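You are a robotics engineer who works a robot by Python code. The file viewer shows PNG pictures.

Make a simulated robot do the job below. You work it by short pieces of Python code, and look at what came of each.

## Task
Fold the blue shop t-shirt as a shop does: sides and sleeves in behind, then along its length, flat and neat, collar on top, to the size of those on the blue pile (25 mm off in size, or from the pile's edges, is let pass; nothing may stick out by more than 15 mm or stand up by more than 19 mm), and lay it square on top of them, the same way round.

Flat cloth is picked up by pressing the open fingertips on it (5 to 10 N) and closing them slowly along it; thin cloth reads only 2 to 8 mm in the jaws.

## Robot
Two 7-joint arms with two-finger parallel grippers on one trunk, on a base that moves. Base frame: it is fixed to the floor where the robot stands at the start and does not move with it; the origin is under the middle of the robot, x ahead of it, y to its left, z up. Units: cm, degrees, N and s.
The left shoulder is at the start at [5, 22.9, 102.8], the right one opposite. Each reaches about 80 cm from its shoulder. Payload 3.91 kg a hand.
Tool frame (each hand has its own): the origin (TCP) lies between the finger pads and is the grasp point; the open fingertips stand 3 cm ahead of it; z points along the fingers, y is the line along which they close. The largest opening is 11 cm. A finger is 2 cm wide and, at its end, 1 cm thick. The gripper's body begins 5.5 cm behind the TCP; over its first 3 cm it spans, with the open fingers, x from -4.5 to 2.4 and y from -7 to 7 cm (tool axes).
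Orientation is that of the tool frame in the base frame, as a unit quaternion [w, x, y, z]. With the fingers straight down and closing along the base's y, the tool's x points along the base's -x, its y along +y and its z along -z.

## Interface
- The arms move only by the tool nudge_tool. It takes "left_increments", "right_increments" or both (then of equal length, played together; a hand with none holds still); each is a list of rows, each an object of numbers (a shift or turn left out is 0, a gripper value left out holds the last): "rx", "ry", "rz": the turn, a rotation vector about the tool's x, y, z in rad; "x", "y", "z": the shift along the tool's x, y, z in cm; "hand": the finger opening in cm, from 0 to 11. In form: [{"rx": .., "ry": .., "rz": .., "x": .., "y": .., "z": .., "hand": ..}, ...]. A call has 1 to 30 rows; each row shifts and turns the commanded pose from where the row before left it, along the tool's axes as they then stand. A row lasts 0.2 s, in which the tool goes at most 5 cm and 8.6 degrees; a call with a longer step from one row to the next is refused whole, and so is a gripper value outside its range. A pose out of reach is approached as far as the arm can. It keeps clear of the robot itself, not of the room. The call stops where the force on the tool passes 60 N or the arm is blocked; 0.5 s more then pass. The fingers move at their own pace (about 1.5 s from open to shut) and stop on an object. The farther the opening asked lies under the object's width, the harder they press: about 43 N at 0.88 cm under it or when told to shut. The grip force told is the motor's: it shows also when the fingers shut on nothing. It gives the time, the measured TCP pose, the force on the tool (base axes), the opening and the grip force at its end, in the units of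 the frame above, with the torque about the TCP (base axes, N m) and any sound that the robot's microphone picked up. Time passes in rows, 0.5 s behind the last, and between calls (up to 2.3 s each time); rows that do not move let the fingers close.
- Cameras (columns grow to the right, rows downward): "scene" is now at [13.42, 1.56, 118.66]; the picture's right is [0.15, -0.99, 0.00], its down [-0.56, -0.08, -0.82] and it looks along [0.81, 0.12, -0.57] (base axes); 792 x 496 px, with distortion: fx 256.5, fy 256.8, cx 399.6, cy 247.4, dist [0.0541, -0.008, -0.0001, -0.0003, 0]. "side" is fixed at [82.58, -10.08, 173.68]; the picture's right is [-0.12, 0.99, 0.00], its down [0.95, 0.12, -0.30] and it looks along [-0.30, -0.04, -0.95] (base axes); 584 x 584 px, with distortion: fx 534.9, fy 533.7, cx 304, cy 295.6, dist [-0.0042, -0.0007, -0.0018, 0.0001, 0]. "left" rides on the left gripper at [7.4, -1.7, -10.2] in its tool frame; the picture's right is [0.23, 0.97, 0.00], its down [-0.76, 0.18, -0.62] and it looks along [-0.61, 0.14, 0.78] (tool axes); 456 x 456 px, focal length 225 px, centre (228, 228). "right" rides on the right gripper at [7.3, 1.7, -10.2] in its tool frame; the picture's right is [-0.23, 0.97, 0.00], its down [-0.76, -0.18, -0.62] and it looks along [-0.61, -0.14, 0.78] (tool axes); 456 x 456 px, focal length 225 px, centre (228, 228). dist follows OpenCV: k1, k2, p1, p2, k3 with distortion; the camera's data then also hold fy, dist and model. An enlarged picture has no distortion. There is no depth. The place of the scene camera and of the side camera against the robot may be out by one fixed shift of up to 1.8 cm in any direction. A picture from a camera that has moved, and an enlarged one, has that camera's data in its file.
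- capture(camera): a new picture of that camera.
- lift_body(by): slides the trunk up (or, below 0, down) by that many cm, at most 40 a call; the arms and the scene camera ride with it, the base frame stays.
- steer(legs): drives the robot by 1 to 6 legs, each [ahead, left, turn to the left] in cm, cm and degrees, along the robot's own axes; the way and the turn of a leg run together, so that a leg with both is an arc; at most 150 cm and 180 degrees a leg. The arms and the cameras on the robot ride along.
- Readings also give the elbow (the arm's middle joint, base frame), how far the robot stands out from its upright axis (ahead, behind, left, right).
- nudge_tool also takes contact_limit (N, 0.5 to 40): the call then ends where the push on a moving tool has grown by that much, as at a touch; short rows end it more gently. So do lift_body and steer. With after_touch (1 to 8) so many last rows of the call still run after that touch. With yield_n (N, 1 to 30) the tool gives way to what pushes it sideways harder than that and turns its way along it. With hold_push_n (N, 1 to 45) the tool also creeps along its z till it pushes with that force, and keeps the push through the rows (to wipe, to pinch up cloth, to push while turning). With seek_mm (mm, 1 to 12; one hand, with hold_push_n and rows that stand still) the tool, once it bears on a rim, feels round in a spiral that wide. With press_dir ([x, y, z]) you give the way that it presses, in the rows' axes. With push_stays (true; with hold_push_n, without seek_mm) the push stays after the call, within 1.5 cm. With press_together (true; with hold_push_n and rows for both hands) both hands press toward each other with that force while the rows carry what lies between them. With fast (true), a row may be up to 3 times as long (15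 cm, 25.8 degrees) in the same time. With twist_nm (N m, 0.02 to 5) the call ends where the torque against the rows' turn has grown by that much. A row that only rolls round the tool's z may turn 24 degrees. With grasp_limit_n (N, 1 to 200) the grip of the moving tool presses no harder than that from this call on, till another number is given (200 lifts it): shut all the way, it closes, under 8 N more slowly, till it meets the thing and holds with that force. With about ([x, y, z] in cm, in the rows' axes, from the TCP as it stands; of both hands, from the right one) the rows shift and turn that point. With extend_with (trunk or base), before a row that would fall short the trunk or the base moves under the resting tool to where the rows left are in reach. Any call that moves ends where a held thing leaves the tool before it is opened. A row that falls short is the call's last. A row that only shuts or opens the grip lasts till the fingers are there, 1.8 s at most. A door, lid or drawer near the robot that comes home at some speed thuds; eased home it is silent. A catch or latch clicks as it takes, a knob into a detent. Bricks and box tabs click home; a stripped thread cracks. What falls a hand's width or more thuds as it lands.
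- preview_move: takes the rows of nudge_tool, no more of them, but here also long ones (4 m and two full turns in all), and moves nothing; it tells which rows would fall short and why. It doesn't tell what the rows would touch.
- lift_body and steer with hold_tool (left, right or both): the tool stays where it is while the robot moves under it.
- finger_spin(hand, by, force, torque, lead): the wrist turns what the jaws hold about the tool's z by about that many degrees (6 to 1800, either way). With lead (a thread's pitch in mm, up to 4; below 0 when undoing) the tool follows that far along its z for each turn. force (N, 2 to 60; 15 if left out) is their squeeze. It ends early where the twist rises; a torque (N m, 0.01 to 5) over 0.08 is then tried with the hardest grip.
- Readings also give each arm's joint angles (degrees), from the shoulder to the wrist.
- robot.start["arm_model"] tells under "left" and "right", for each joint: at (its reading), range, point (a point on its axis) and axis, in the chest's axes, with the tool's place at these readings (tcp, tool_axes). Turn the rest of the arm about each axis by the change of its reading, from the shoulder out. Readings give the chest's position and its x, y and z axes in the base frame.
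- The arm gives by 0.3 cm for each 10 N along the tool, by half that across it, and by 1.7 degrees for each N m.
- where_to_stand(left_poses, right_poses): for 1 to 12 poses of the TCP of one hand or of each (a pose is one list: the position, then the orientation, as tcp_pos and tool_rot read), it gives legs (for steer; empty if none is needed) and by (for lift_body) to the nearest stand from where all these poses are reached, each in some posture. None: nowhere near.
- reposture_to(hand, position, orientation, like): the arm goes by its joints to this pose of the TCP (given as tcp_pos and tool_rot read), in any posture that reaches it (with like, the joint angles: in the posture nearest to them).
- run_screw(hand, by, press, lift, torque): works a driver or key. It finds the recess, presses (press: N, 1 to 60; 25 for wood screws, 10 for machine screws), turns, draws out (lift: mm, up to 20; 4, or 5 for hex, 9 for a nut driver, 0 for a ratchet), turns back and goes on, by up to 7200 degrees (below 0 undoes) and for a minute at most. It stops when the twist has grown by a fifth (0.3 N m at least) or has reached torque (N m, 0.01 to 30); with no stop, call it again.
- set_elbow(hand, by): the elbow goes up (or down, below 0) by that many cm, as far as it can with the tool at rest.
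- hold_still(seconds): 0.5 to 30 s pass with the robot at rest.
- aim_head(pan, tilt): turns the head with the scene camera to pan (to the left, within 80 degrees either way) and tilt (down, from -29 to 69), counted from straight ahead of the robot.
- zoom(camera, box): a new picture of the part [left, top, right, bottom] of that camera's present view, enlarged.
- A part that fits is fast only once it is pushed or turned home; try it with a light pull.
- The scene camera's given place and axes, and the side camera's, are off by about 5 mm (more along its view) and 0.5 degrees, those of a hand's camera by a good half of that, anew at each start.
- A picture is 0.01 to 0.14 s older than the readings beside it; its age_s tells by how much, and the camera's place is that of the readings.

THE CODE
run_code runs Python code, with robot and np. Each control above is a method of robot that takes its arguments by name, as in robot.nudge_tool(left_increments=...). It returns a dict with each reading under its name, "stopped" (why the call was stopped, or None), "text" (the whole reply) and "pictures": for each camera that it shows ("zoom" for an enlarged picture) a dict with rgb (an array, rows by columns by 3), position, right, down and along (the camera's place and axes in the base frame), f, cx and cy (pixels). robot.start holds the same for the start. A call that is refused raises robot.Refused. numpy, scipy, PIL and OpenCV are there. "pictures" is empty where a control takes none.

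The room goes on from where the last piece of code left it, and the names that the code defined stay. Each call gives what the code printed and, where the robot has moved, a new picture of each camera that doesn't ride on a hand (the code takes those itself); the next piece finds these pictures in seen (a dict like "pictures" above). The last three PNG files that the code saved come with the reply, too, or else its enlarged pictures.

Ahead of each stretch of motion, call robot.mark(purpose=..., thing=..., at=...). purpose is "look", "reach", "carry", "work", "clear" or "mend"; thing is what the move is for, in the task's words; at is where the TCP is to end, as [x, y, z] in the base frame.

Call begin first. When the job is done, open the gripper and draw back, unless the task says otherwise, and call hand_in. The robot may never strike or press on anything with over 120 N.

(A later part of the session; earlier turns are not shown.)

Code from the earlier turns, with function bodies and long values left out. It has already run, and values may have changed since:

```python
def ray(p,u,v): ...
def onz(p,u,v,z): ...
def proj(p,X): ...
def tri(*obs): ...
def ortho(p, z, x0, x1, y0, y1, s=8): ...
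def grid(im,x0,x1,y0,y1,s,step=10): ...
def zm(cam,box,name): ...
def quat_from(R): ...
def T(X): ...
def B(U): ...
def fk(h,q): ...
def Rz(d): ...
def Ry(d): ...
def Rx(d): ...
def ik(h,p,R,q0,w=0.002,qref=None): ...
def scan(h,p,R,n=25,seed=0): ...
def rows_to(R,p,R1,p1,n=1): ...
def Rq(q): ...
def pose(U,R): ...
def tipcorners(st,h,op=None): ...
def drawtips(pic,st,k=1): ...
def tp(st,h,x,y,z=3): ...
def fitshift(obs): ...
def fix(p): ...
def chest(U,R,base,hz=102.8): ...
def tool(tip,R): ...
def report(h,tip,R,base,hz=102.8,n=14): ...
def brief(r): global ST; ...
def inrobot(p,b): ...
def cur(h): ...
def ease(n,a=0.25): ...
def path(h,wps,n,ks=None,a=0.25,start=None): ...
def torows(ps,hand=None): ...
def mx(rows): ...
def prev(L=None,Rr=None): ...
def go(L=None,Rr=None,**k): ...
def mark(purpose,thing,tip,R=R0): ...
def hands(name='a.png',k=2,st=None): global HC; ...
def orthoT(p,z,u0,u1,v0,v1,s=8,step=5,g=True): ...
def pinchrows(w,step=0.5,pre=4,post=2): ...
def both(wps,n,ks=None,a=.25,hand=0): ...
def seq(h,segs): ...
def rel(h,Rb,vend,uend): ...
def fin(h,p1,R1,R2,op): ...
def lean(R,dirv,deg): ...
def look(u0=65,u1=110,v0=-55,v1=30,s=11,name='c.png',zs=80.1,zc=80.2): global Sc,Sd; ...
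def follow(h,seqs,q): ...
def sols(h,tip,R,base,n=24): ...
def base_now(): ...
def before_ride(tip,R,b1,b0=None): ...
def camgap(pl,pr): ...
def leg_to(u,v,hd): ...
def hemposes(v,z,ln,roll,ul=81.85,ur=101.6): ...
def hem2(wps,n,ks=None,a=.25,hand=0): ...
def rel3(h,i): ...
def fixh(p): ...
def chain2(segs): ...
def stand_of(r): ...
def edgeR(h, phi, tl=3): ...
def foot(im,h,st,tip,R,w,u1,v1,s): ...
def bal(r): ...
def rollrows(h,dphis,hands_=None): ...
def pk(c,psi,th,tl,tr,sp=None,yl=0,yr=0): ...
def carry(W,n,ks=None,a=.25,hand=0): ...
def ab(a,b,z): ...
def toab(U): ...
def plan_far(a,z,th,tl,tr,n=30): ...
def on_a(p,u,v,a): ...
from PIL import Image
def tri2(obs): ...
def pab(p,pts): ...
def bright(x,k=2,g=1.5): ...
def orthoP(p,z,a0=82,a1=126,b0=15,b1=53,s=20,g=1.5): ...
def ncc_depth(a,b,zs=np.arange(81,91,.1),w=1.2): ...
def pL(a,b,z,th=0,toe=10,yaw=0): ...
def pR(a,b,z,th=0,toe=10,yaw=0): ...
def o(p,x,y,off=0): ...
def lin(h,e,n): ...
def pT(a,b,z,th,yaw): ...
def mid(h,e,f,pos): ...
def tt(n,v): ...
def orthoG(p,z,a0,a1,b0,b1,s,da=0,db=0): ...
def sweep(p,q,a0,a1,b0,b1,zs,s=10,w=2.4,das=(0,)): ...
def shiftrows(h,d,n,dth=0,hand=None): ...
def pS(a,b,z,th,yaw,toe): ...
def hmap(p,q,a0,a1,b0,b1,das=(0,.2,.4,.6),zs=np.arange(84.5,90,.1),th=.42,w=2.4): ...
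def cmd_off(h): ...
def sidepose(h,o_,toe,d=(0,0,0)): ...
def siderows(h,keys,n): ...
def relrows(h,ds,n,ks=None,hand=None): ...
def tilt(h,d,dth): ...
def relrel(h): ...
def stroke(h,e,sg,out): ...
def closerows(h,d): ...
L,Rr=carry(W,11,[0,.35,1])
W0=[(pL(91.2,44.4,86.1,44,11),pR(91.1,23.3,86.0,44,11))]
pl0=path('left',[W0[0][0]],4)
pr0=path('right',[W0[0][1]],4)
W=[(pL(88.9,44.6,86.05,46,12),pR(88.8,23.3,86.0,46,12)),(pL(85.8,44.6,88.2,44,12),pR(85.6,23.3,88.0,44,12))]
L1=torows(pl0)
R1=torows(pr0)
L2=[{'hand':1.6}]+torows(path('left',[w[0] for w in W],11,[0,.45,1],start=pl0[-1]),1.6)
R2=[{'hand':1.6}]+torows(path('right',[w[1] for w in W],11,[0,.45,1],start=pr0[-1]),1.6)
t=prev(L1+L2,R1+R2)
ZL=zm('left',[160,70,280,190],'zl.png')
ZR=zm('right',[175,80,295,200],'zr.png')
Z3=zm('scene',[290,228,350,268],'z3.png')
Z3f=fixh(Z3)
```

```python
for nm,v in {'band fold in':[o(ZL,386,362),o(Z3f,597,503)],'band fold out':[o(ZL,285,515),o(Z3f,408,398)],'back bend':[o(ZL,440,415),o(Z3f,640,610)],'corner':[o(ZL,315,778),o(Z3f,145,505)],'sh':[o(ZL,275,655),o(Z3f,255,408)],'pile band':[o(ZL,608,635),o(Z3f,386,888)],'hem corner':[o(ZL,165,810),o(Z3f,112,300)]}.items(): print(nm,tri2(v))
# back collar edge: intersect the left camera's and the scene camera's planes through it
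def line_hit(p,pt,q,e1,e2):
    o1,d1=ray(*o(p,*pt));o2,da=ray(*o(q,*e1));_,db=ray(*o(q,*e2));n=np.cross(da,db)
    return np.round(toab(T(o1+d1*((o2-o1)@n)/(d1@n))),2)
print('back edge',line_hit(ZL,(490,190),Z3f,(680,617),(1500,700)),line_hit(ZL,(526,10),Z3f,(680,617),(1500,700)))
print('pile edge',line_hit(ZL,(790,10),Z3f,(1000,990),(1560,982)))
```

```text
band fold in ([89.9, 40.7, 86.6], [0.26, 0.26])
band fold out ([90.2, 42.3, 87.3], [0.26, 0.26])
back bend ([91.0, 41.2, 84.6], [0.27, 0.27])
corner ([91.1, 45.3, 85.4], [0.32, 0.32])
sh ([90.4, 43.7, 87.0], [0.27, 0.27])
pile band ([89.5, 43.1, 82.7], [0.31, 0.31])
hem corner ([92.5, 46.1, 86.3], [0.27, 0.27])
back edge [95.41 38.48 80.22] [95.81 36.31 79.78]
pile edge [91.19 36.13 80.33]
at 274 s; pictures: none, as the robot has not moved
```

```python
hl=pL(89.3,42.0,88.6,32,-14);hr=pT(117,25.0,93.5,56,16)
L=torows(path('left',[hl],19),3.0)
Rr=torows(path('right',[mid('right',hr,.33,ab(92,23.0,93.3)),hr],19,[0,.33,1]),6)
t=prev(L,Rr)
if 'every row' in t:
    mark('reach','tucked collar tip and far fold of the blue t-shirt',*hl)
    r=go(L,Rr)
    hands()
    Z=zm('scene',[260,150,460,300],'z.png');Image.fromarray(bright(Z['rgb'],2,1.3)).save('z.png')
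    ZL1=zm('left',[160,90,290,220],'zl.png');ZR1=zm('right',[10,110,330,330],'zr.png')
    Image.fromarray(np.hstack([bright(ZL1['rgb']),bright(ZR1['rgb'])])).save('b.png')
    hands()
    Image.fromarray(bright(Z['rgb'],2,1.3)).save('z.png')
```

```text
L 19 (np.float64(0.41), np.float64(2.0))
R 19 (np.float64(2.92), np.float64(5.6))
every row is in reach
t 277.7 stopped: None | base u,v,head 36.7 21.6 11.8 chest z 102.71 out [80.0, 30.0, 48.0, 30.0]
  left tip [84.69, 50.67, 88.53] z-ax [0.48, 0.29, -0.83] y-ax [-0.85, -0.08, -0.52] open 3.02 grip 0.0 F [0.4, 0.4, 0.2] elbow [56.0, 69.0, 106.0] q [97.6, 42.1, -91.6, 111.6, -117.6, 90.2, -23.1]
  right tip [114.01, 36.37, 93.3] z-ax [0.77, 0.3, -0.57] y-ax [0.36, -0.93, 0.0] open 5.98 grip 0.1 F [0.2, -0.1, 0.0] elbow [76.0, 9.0, 101.0] q [85.4, -2.2, -65.7, 36.5, -140.3, 51.3, 33.5]
  >> left joints allow a turn about the tool's z of: [150.0, -210.0] | right joints allow a turn about the tool's z of: [150.0, -210.0] | stops so far: 2
at 278 s; pictures: scene, side, b.png, a.png, z.png
```

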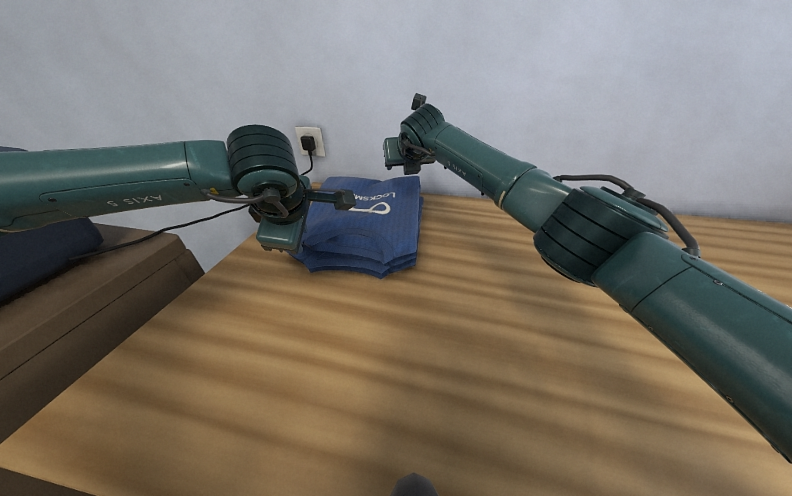

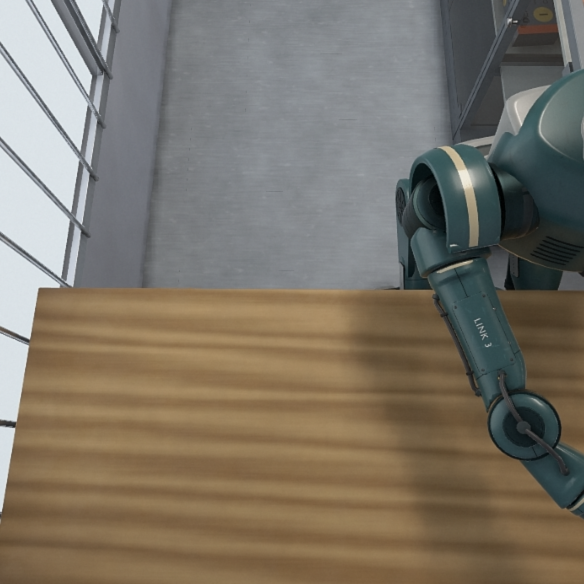

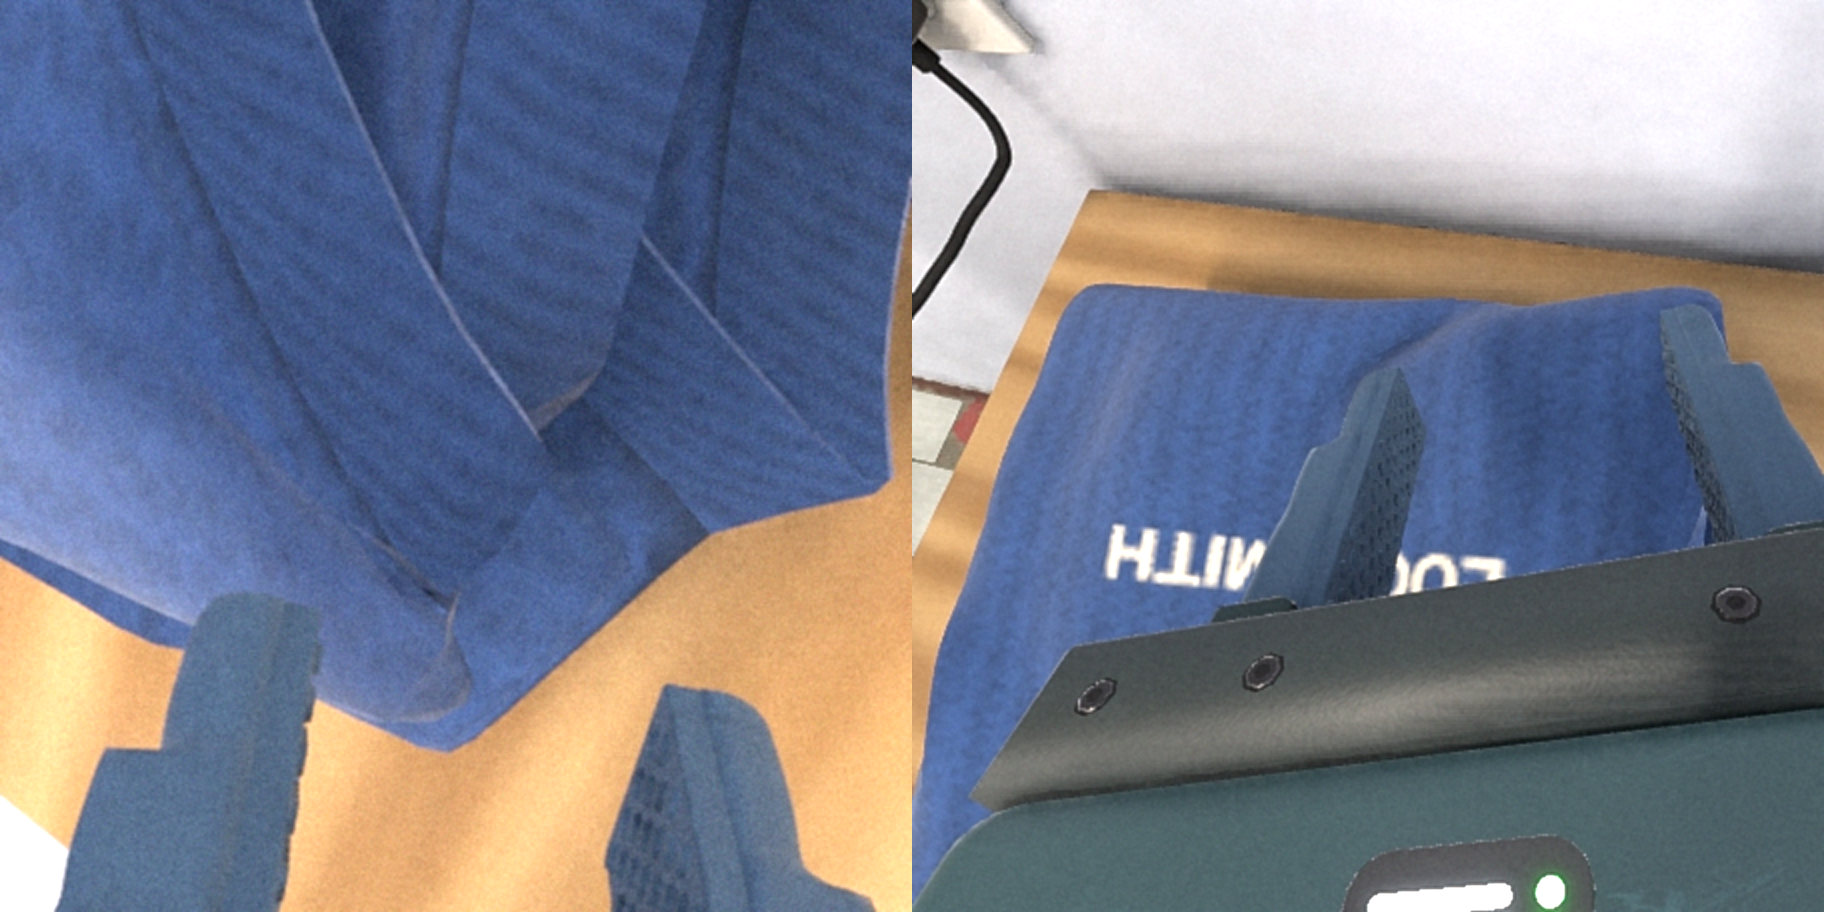

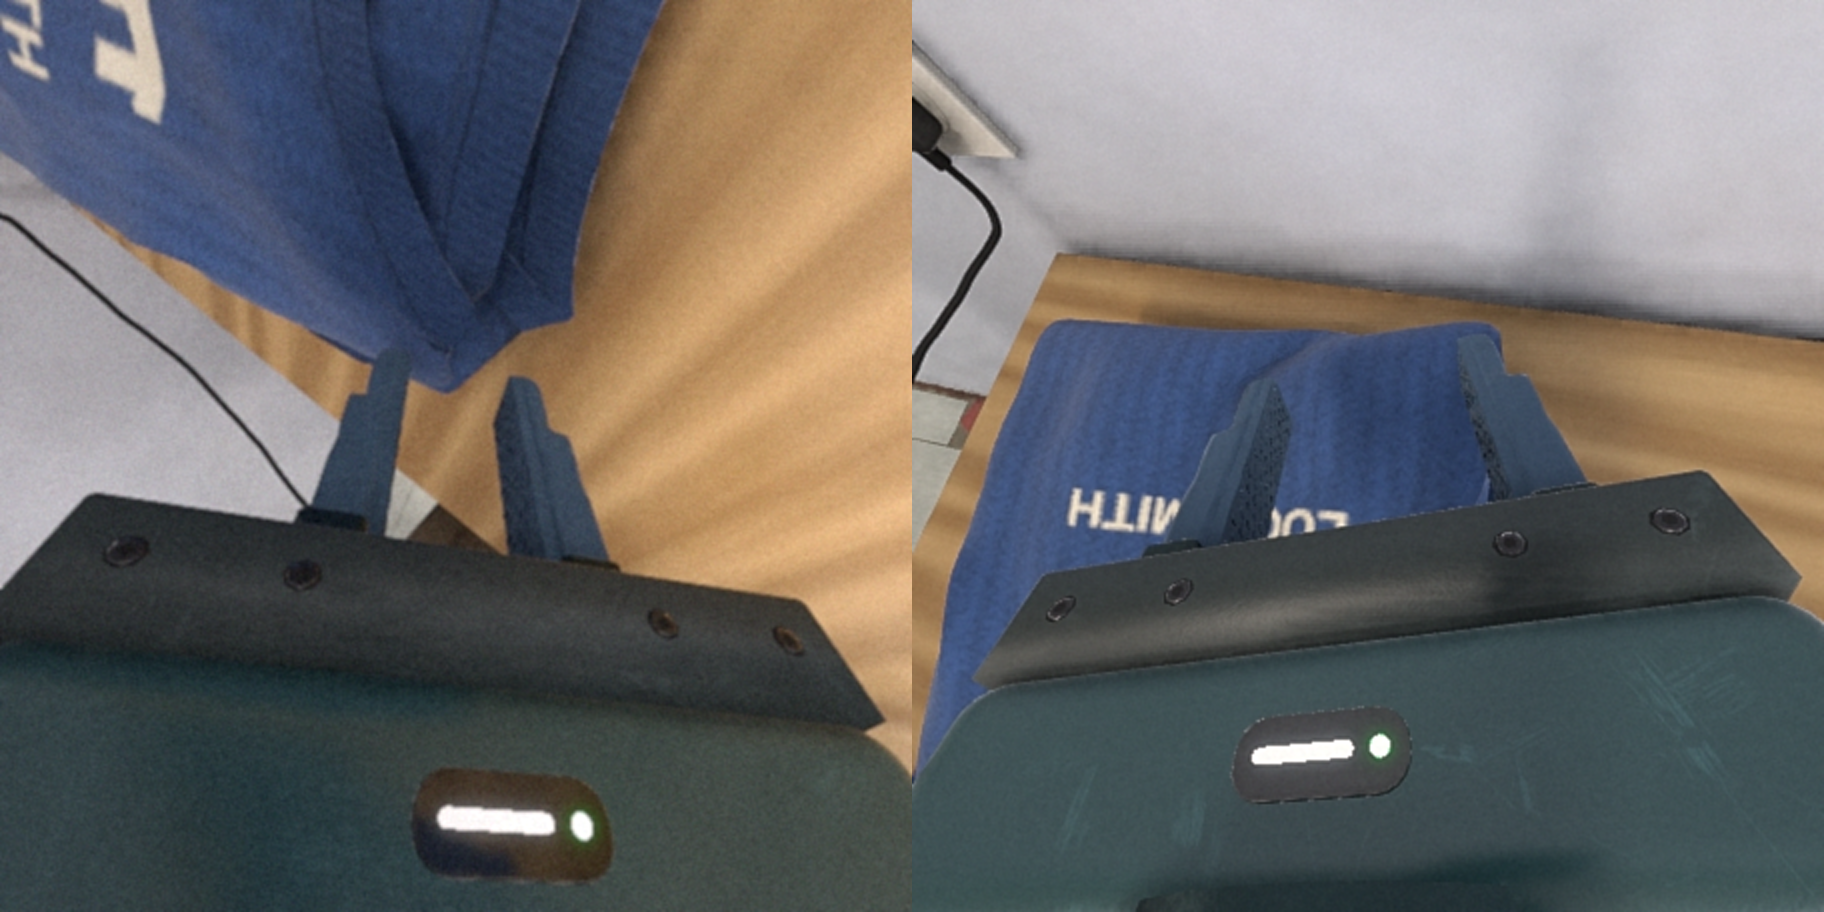

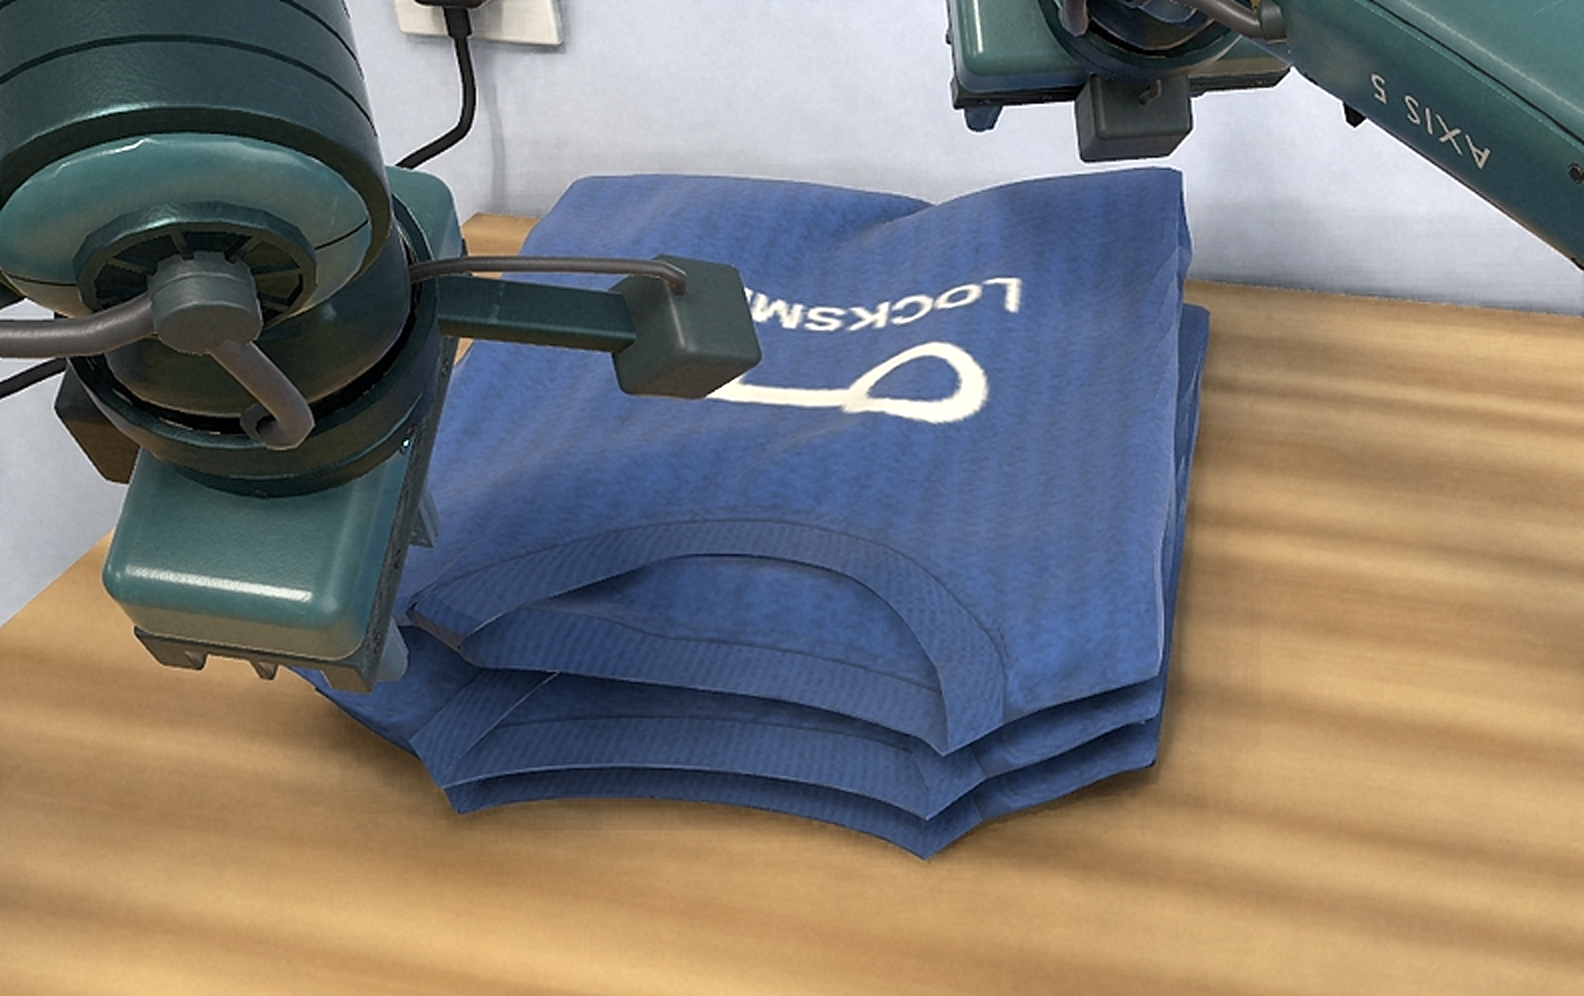

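```python
for nm,v in {'nose':[o(ZL,386,362),o(ZL1,540,440),o(Z3f,597,503)],'back bend':[o(ZL,447,398),o(ZL1,598,376),o(Z3f,660,615)],'band out':[o(ZL,285,515),o(ZL1,450,590),o(Z3f,408,398)],'corner':[o(ZL,315,778),o(ZL1,458,705),o(Z3f,145,505)],'pile band':[o(ZL,608,635),o(ZL1,712,530),o(Z3f,386,888)],'pile tip':[o(ZL,772,530),o(ZL1,888,478)]}.items(): tt(nm,v)
Zf=fixh(Z)
tt('tipR',[o(ZR,1290,497,912),o(Zf,946,753)])
tt('farR',[o(ZR1,1715,295,912),o(Zf,1178,171)])
tt('farL',[o(ZR1,1080,292,912),o(Zf,577,180)])
tt('valley',[o(ZR1,1490,303,912),o(Zf,936,205)])
print('tipR',[np.round(toab(T(onz(Zf,946/2,753/2,z))),1).tolist() for z in (84,84.5,85)],[np.round(toab(T(onz(ZR,(1290-912)/2,497/2,z))),1).tolist() for z in (84,84.5,85)])
Image.fromarray(np.hstack([orthoP(HC['left'],85.5,a0=84,a1=128,s=20),orthoP(HC['right'],86,a0=84,a1=128,s=20)])).save('c.png')
```

```text
nose ([90.6, 40.9, 86.1], [0.25, 0.13, 0.37]) [[90.6, 40.7, 86.3], [89.9, 40.7, 86.6], [91.1, 41.5, 85.3]]
back bend ([91.0, 41.0, 84.5], [0.29, 0.09, 0.26]) [[91.0, 40.8, 84.8], [91.0, 41.0, 84.6], [91.1, 41.2, 84.1]]
band out ([90.8, 42.5, 86.9], [0.25, 0.08, 0.32]) [[90.8, 42.3, 87.1], [90.2, 42.3, 87.3], [91.2, 43.0, 86.2]]
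corner ([91.1, 45.3, 85.3], [0.33, 0.02, 0.32]) [[91.0, 45.1, 85.7], [91.1, 45.3, 85.4], [91.3, 45.7, 84.8]]
pile band ([89.7, 43.2, 82.5], [0.3, 0.04, 0.34]) [[89.6, 43.0, 82.9], [89.5, 43.1, 82.7], [89.9, 43.7, 81.9]]
pile tip ([88.0, 41.4, 82.5], [0.02, 0.02]) 
tipR ([88.7, 26.0, 84.6], [0.35, 0.35]) 
farR ([122.4, 21.0, 88.3], [0.22, 0.22]) 
farL ([123.6, 48.5, 85.9], [0.32, 0.32]) 
valley ([124.1, 30.8, 85.1], [1.45, 1.45]) 
tipR [[88.8, 26.3, 84.0], [88.3, 26.2, 84.5], [87.7, 26.0, 85.0]] [[89.5, 25.7, 84.0], [89.1, 25.8, 84.5], [88.7, 25.8, 85.0]]
at 278 s; pictures: c.png
```

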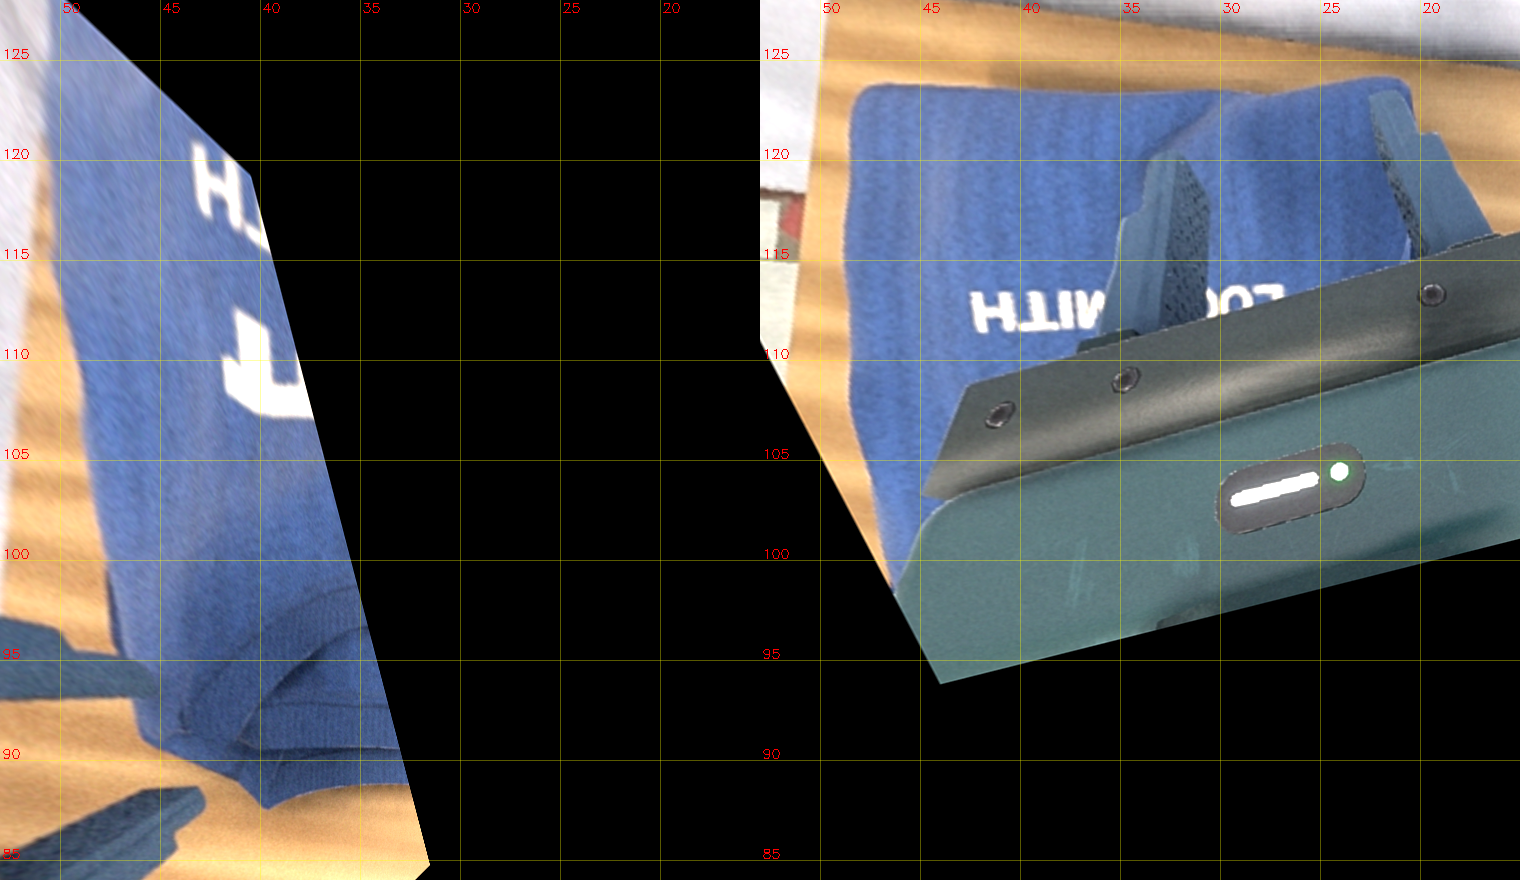

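```python
eL=pL(93.85,38.4,85.9,45,0)
L=torows(path('left',[pL(93.6,38.7,87.6,43,-2),eL],12,[0,.7,1]),3.0)
t=prev(L)
if 'every row' in t:
    mark('mend','left collar tip of the blue t-shirt, to draw it out',*eL)
    r=go(L,contact_limit=2.5)
    ZL1=zm('left',[150,70,330,250],'zl.png');Image.fromarray(bright(ZL1['rgb'])).save('b.png')
```

```text
L 12 (np.float64(0.97), np.float64(2.6))
every row is in reach
t 281.3 stopped: stopped in row 12 (left hand): the force on the tool changed by as much as was asked; the commanded pose now lies on the row's line, as far along as the tool got | base u,v,head 36.7 21.6 11.8 chest z 102.71 out [80.0, 30.0, 49.0, 30.0]
  left tip [89.53, 47.55, 86.4] z-ax [0.7, 0.08, -0.71] y-ax [-0.71, -0.07, -0.7] open 3.02 grip 0.1 F [-0.1, 0.7, 1.1] elbow [56.0, 69.0, 102.0] q [89.5, 44.5, -90.7, 112.0, -132.2, 70.2, -20.6]
  right tip [114.0, 36.37, 93.31] z-ax [0.77, 0.3, -0.57] y-ax [0.37, -0.93, 0.0] open 5.98 grip 0.1 F [0.1, -0.3, -0.2] elbow [76.0, 9.0, 101.0] q [85.4, -2.1, -65.7, 36.7, -140.3, 51.3, 33.5]
  >> left joints allow a turn about the tool's z of: [180.0, -230.0] | stops so far: 2 | stopped in row 12 (left hand): the force on the tool changed by as much as was asked; the commanded pose now lies on the row's line, as far along as the tool got
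at 281 s; pictures: scene, side, zl.png, b.png
```

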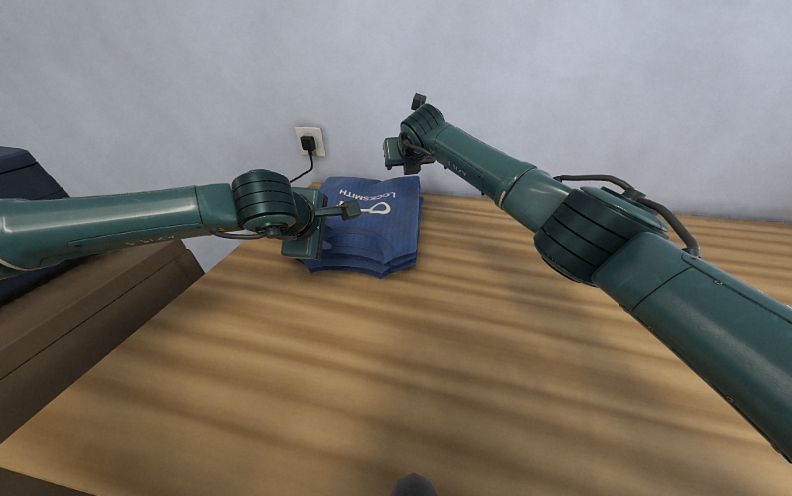

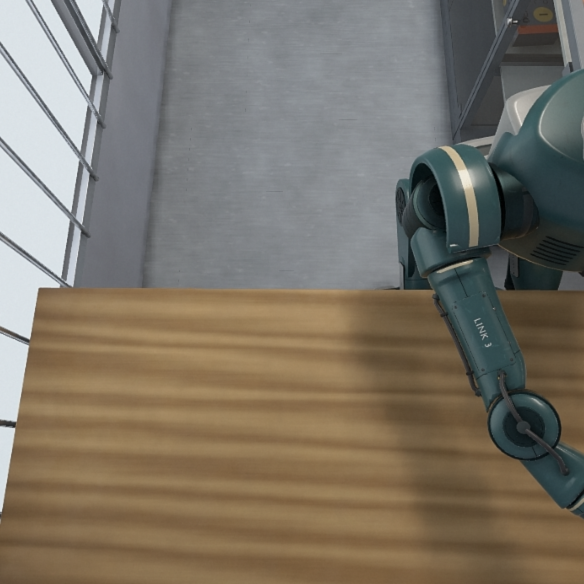

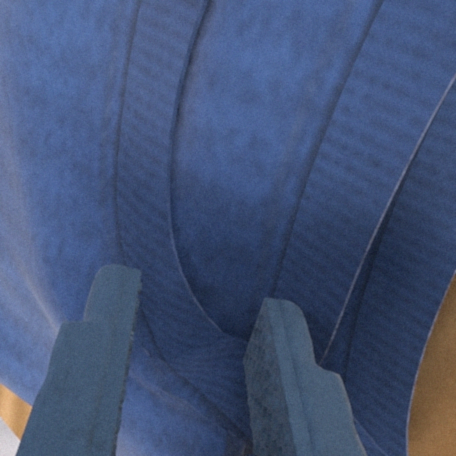

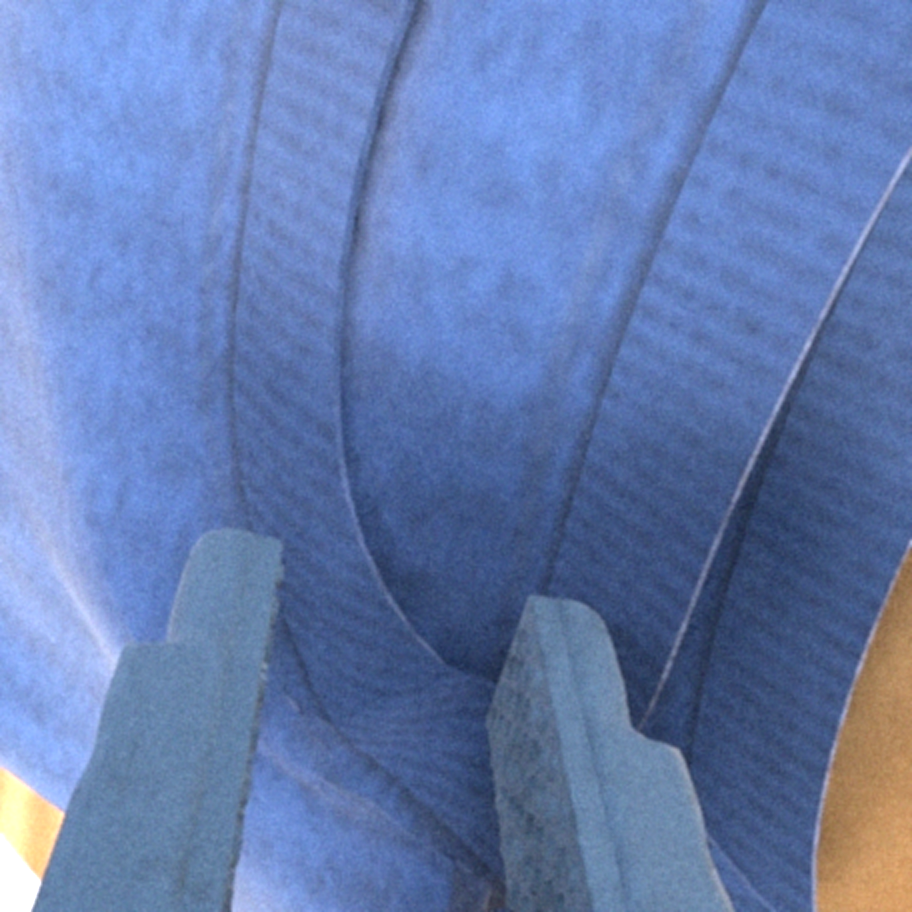

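```python
p,R=cur('left')
ps=path('left',[(p+ab(-.15,0,-.15),R),(p+ab(-1.75,.35,-.15),R)],6,[0,.2,1])
e=pL(91.0,40.5,88.8,34,-10)
ps2=path('left',[(ps[-1][0]+ab(0,0,1.5),R),e],6,[0,.4,1],start=ps[-1])
L=torows(ps)+torows(ps2)
t=prev(L)
if 'every row' in t:
    mark('mend','left collar tip of the blue t-shirt, to draw it out',*e)
    r=go(L)
    ZL1=zm('left',[140,70,320,250],'zl.png');Image.fromarray(bright(ZL1['rgb'])).save('b.png')
    hands()
    Image.fromarray(orthoP(HC['left'],85.5,a0=84,a1=104,b0=30,b1=52,s=40)).save('c.png')
    Z=zm('scene',[280,205,425,285],'z.png');Image.fromarray(bright(Z['rgb'],2,1.3)).save('z.png')
    Image.fromarray(bright(ZL1['rgb'])).save('b.png')
```

```text
L 12 (np.float64(0.81), np.float64(5.3))
every row is in reach
t 284.0 stopped: None | base u,v,head 36.7 21.6 11.8 chest z 102.71 out [80.0, 30.0, 48.0, 30.0]
  left tip [86.54, 49.34, 88.81] z-ax [0.53, 0.22, -0.82] y-ax [-0.82, -0.08, -0.56] open 3.02 grip 0.1 F [0.4, -0.0, 0.0] elbow [57.0, 68.0, 105.0] q [95.8, 41.4, -89.5, 109.9, -119.1, 86.2, -24.1]
  right tip [114.0, 36.38, 93.32] z-ax [0.77, 0.3, -0.57] y-ax [0.37, -0.93, 0.0] open 5.98 grip 0.1 F [-0.1, -0.6, -0.1] elbow [76.0, 9.0, 101.0] q [85.4, -2.1, -65.7, 36.7, -140.3, 51.3, 33.6]
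  >> left joints allow a turn about the tool's z of: [150.0, -220.0] | stops so far: 2
at 284 s; pictures: scene, side, c.png, z.png, b.png
```

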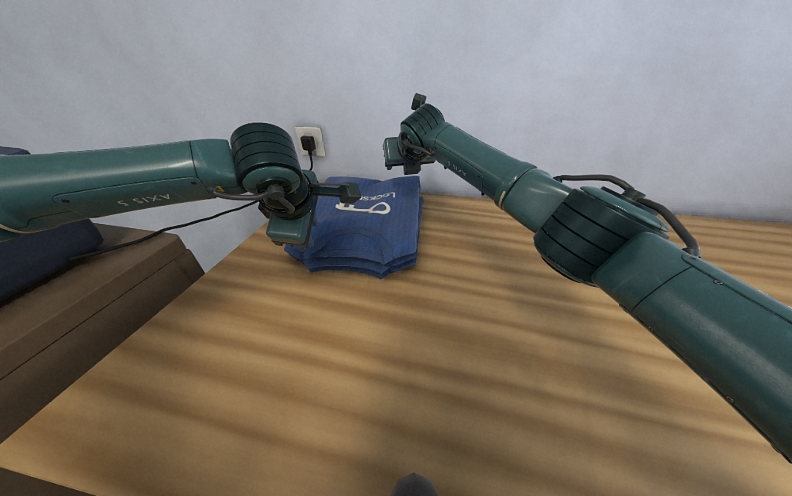

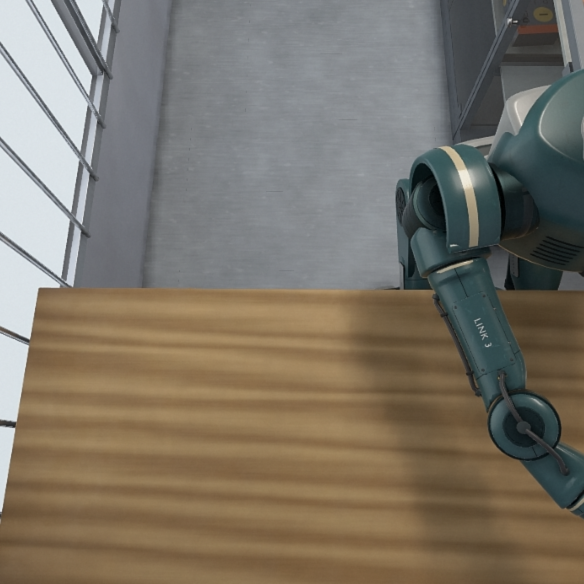

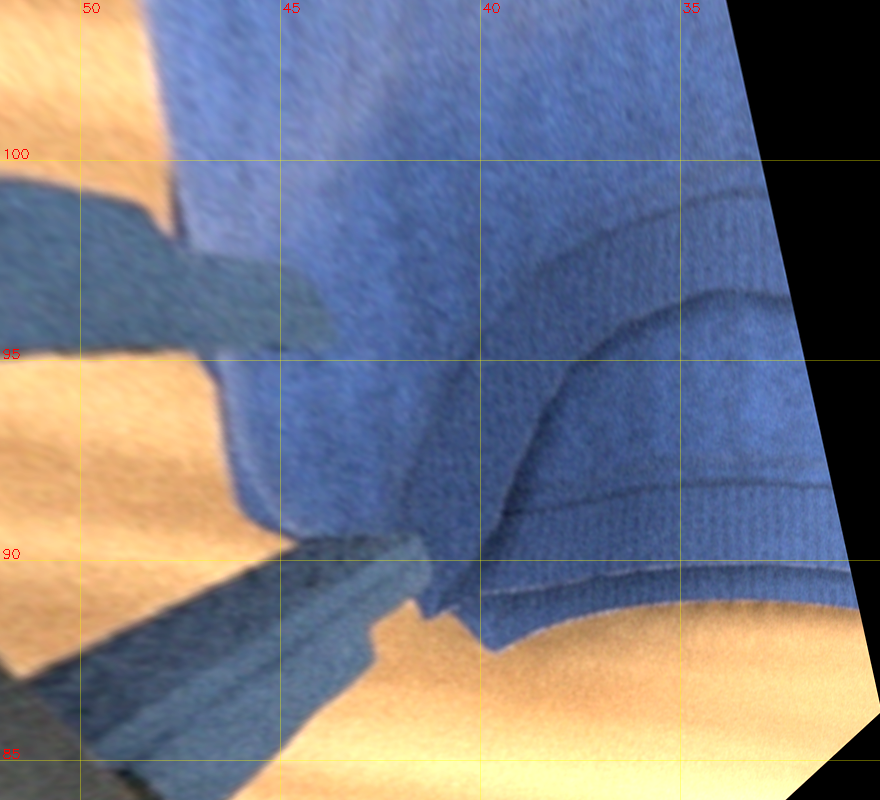

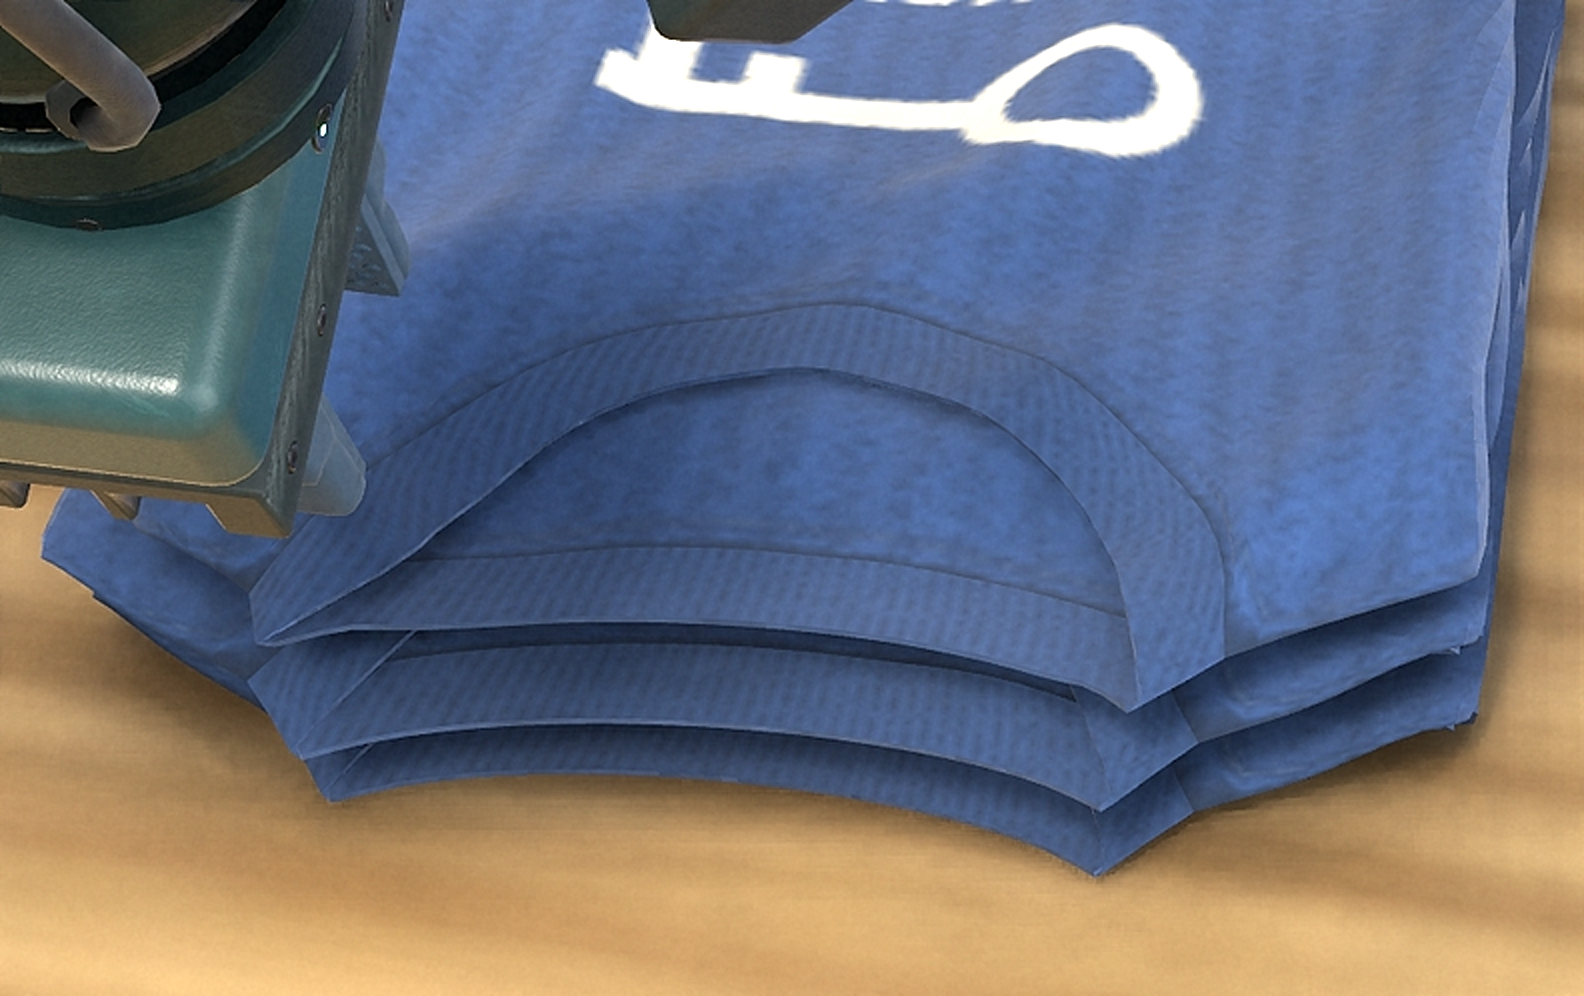

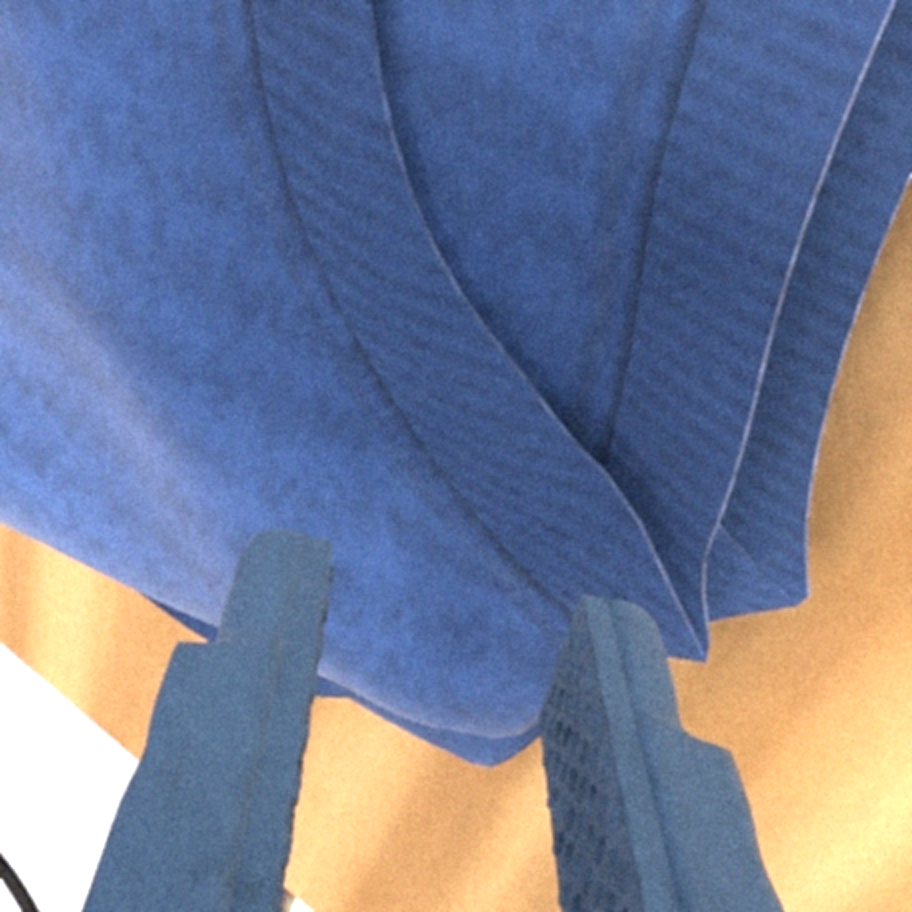

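```python
hl=pT(117,42.8,93.5,57,-8)
L=torows(path('left',[mid('left',hl,.25,ab(95,41.2,93.8)),hl],17,[0,.28,1]),6)
t=prev(L)
if 'every row' in t:
    mark('reach','far fold of the blue t-shirt, to press it flat',*hl)
    r=go(L)
    hands()
    ZL=zm('left',[140,110,450,300],'zl.png');ZR=zm('right',[10,110,330,330],'zr.png')
    Hm,Q=hmap(ZL,ZR,108,126,20,48,das=(.2,.4,.6),zs=np.arange(85,90.5,.1),th=.5)
    hands()
    Z=zm('scene',[260,150,460,300],'z.png');Image.fromarray(bright(Z['rgb'],2,1.3)).save('z.png')
    Image.fromarray(np.hstack([orthoP(HC['left'],86,a0=98,a1=128,s=22),orthoP(HC['right'],86,a0=98,a1=128,s=22)])).save('c.png')
```

```text
L 17 (np.float64(2.76), np.float64(7.3))
every row is in reach
t 287.9 stopped: None | base u,v,head 36.7 21.6 11.8 chest z 102.79 out [82.0, 30.0, 38.0, 30.0]
  left tip [112.21, 54.16, 93.47] z-ax [0.84, -0.03, -0.54] y-ax [-0.04, -1.0, 0.0] open 6.03 grip 0.0 F [0.5, 0.5, -0.2] elbow [64.0, 59.0, 101.0] q [85.0, 18.7, -69.0, 44.4, -118.7, 43.8, 13.4]
  right tip [114.0, 36.39, 93.32] z-ax [0.77, 0.3, -0.57] y-ax [0.37, -0.93, 0.0] open 5.98 grip 0.0 F [-0.3, -0.6, 0.4] elbow [76.0, 9.0, 101.0] q [85.4, -2.1, -65.8, 36.7, -140.4, 51.3, 33.6]
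  >> left joints allow a turn about the tool's z of: [190.0, -170.0] | stops so far: 2
da 0.2 0.428
da 0.4 0.467
da 0.6 0.495
        47    45    43    41    39    37    35    33    31    29    27    25    23    21
 125     .     .  87.3  87.0  86.8  85.8  85.3  90.4  85.6  89.9  86.4  86.1  86.0  85.7
 124     .     .     .  85.0  86.2  86.4  86.6  86.1  86.1  86.8  86.5  86.2  90.1  89.8
 123     .     .     .  85.3  86.9  87.4  87.5  87.4  86.7     .  87.8  85.3  87.3  86.8
 122     .     .     .     .  87.0  88.0  88.0     .  86.5     .     .  87.2     .  88.3
 121  90.4  87.0     .     .     .     .  88.0  86.1  86.1     .     .  88.3     .  88.6
 120     .  87.1  87.2     .     .  87.5     .  86.2  86.1     .  88.0  88.2     .  88.5
 119     .  87.0  85.6  86.8  86.9     .     .     .     .     .  88.1  88.1     .     .
 118     .  87.0     .  86.9  86.9     .     .     .     .  87.7  88.0  88.0     .     .
 117     .     .     .  86.9  86.8  89.2     .  90.2     .  87.7  87.7  87.8     .     .
 116     .     .  85.7     .  90.3  89.3     .     .     .  87.5  87.6     .     .  87.8
 115     .     .     .     .     .  89.4  88.1     .     .  90.4  87.4     .     .  88.1
 114     .     .     .     .     .  89.5     .     .     .  85.1  87.1     .     .  88.2
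 113     .     .     .     .     .  85.5  85.6     .  86.3  88.2  87.1     .     .     .
 112     .     .     .     .     .     .  85.6     .  86.3     .  87.1     .     .  89.1
 111     .     .     .     .     .     .     .     .  86.3     .     .     .  89.4     .
 110     .  87.6     .     .     .     .     .     .     .  86.2     .     .     .     .
 109  87.7  87.7     .  86.4     .     .     .  85.0  88.3  85.6     .     .     .     .
at 288 s; pictures: scene, side, a.png, z.png, c.png
```

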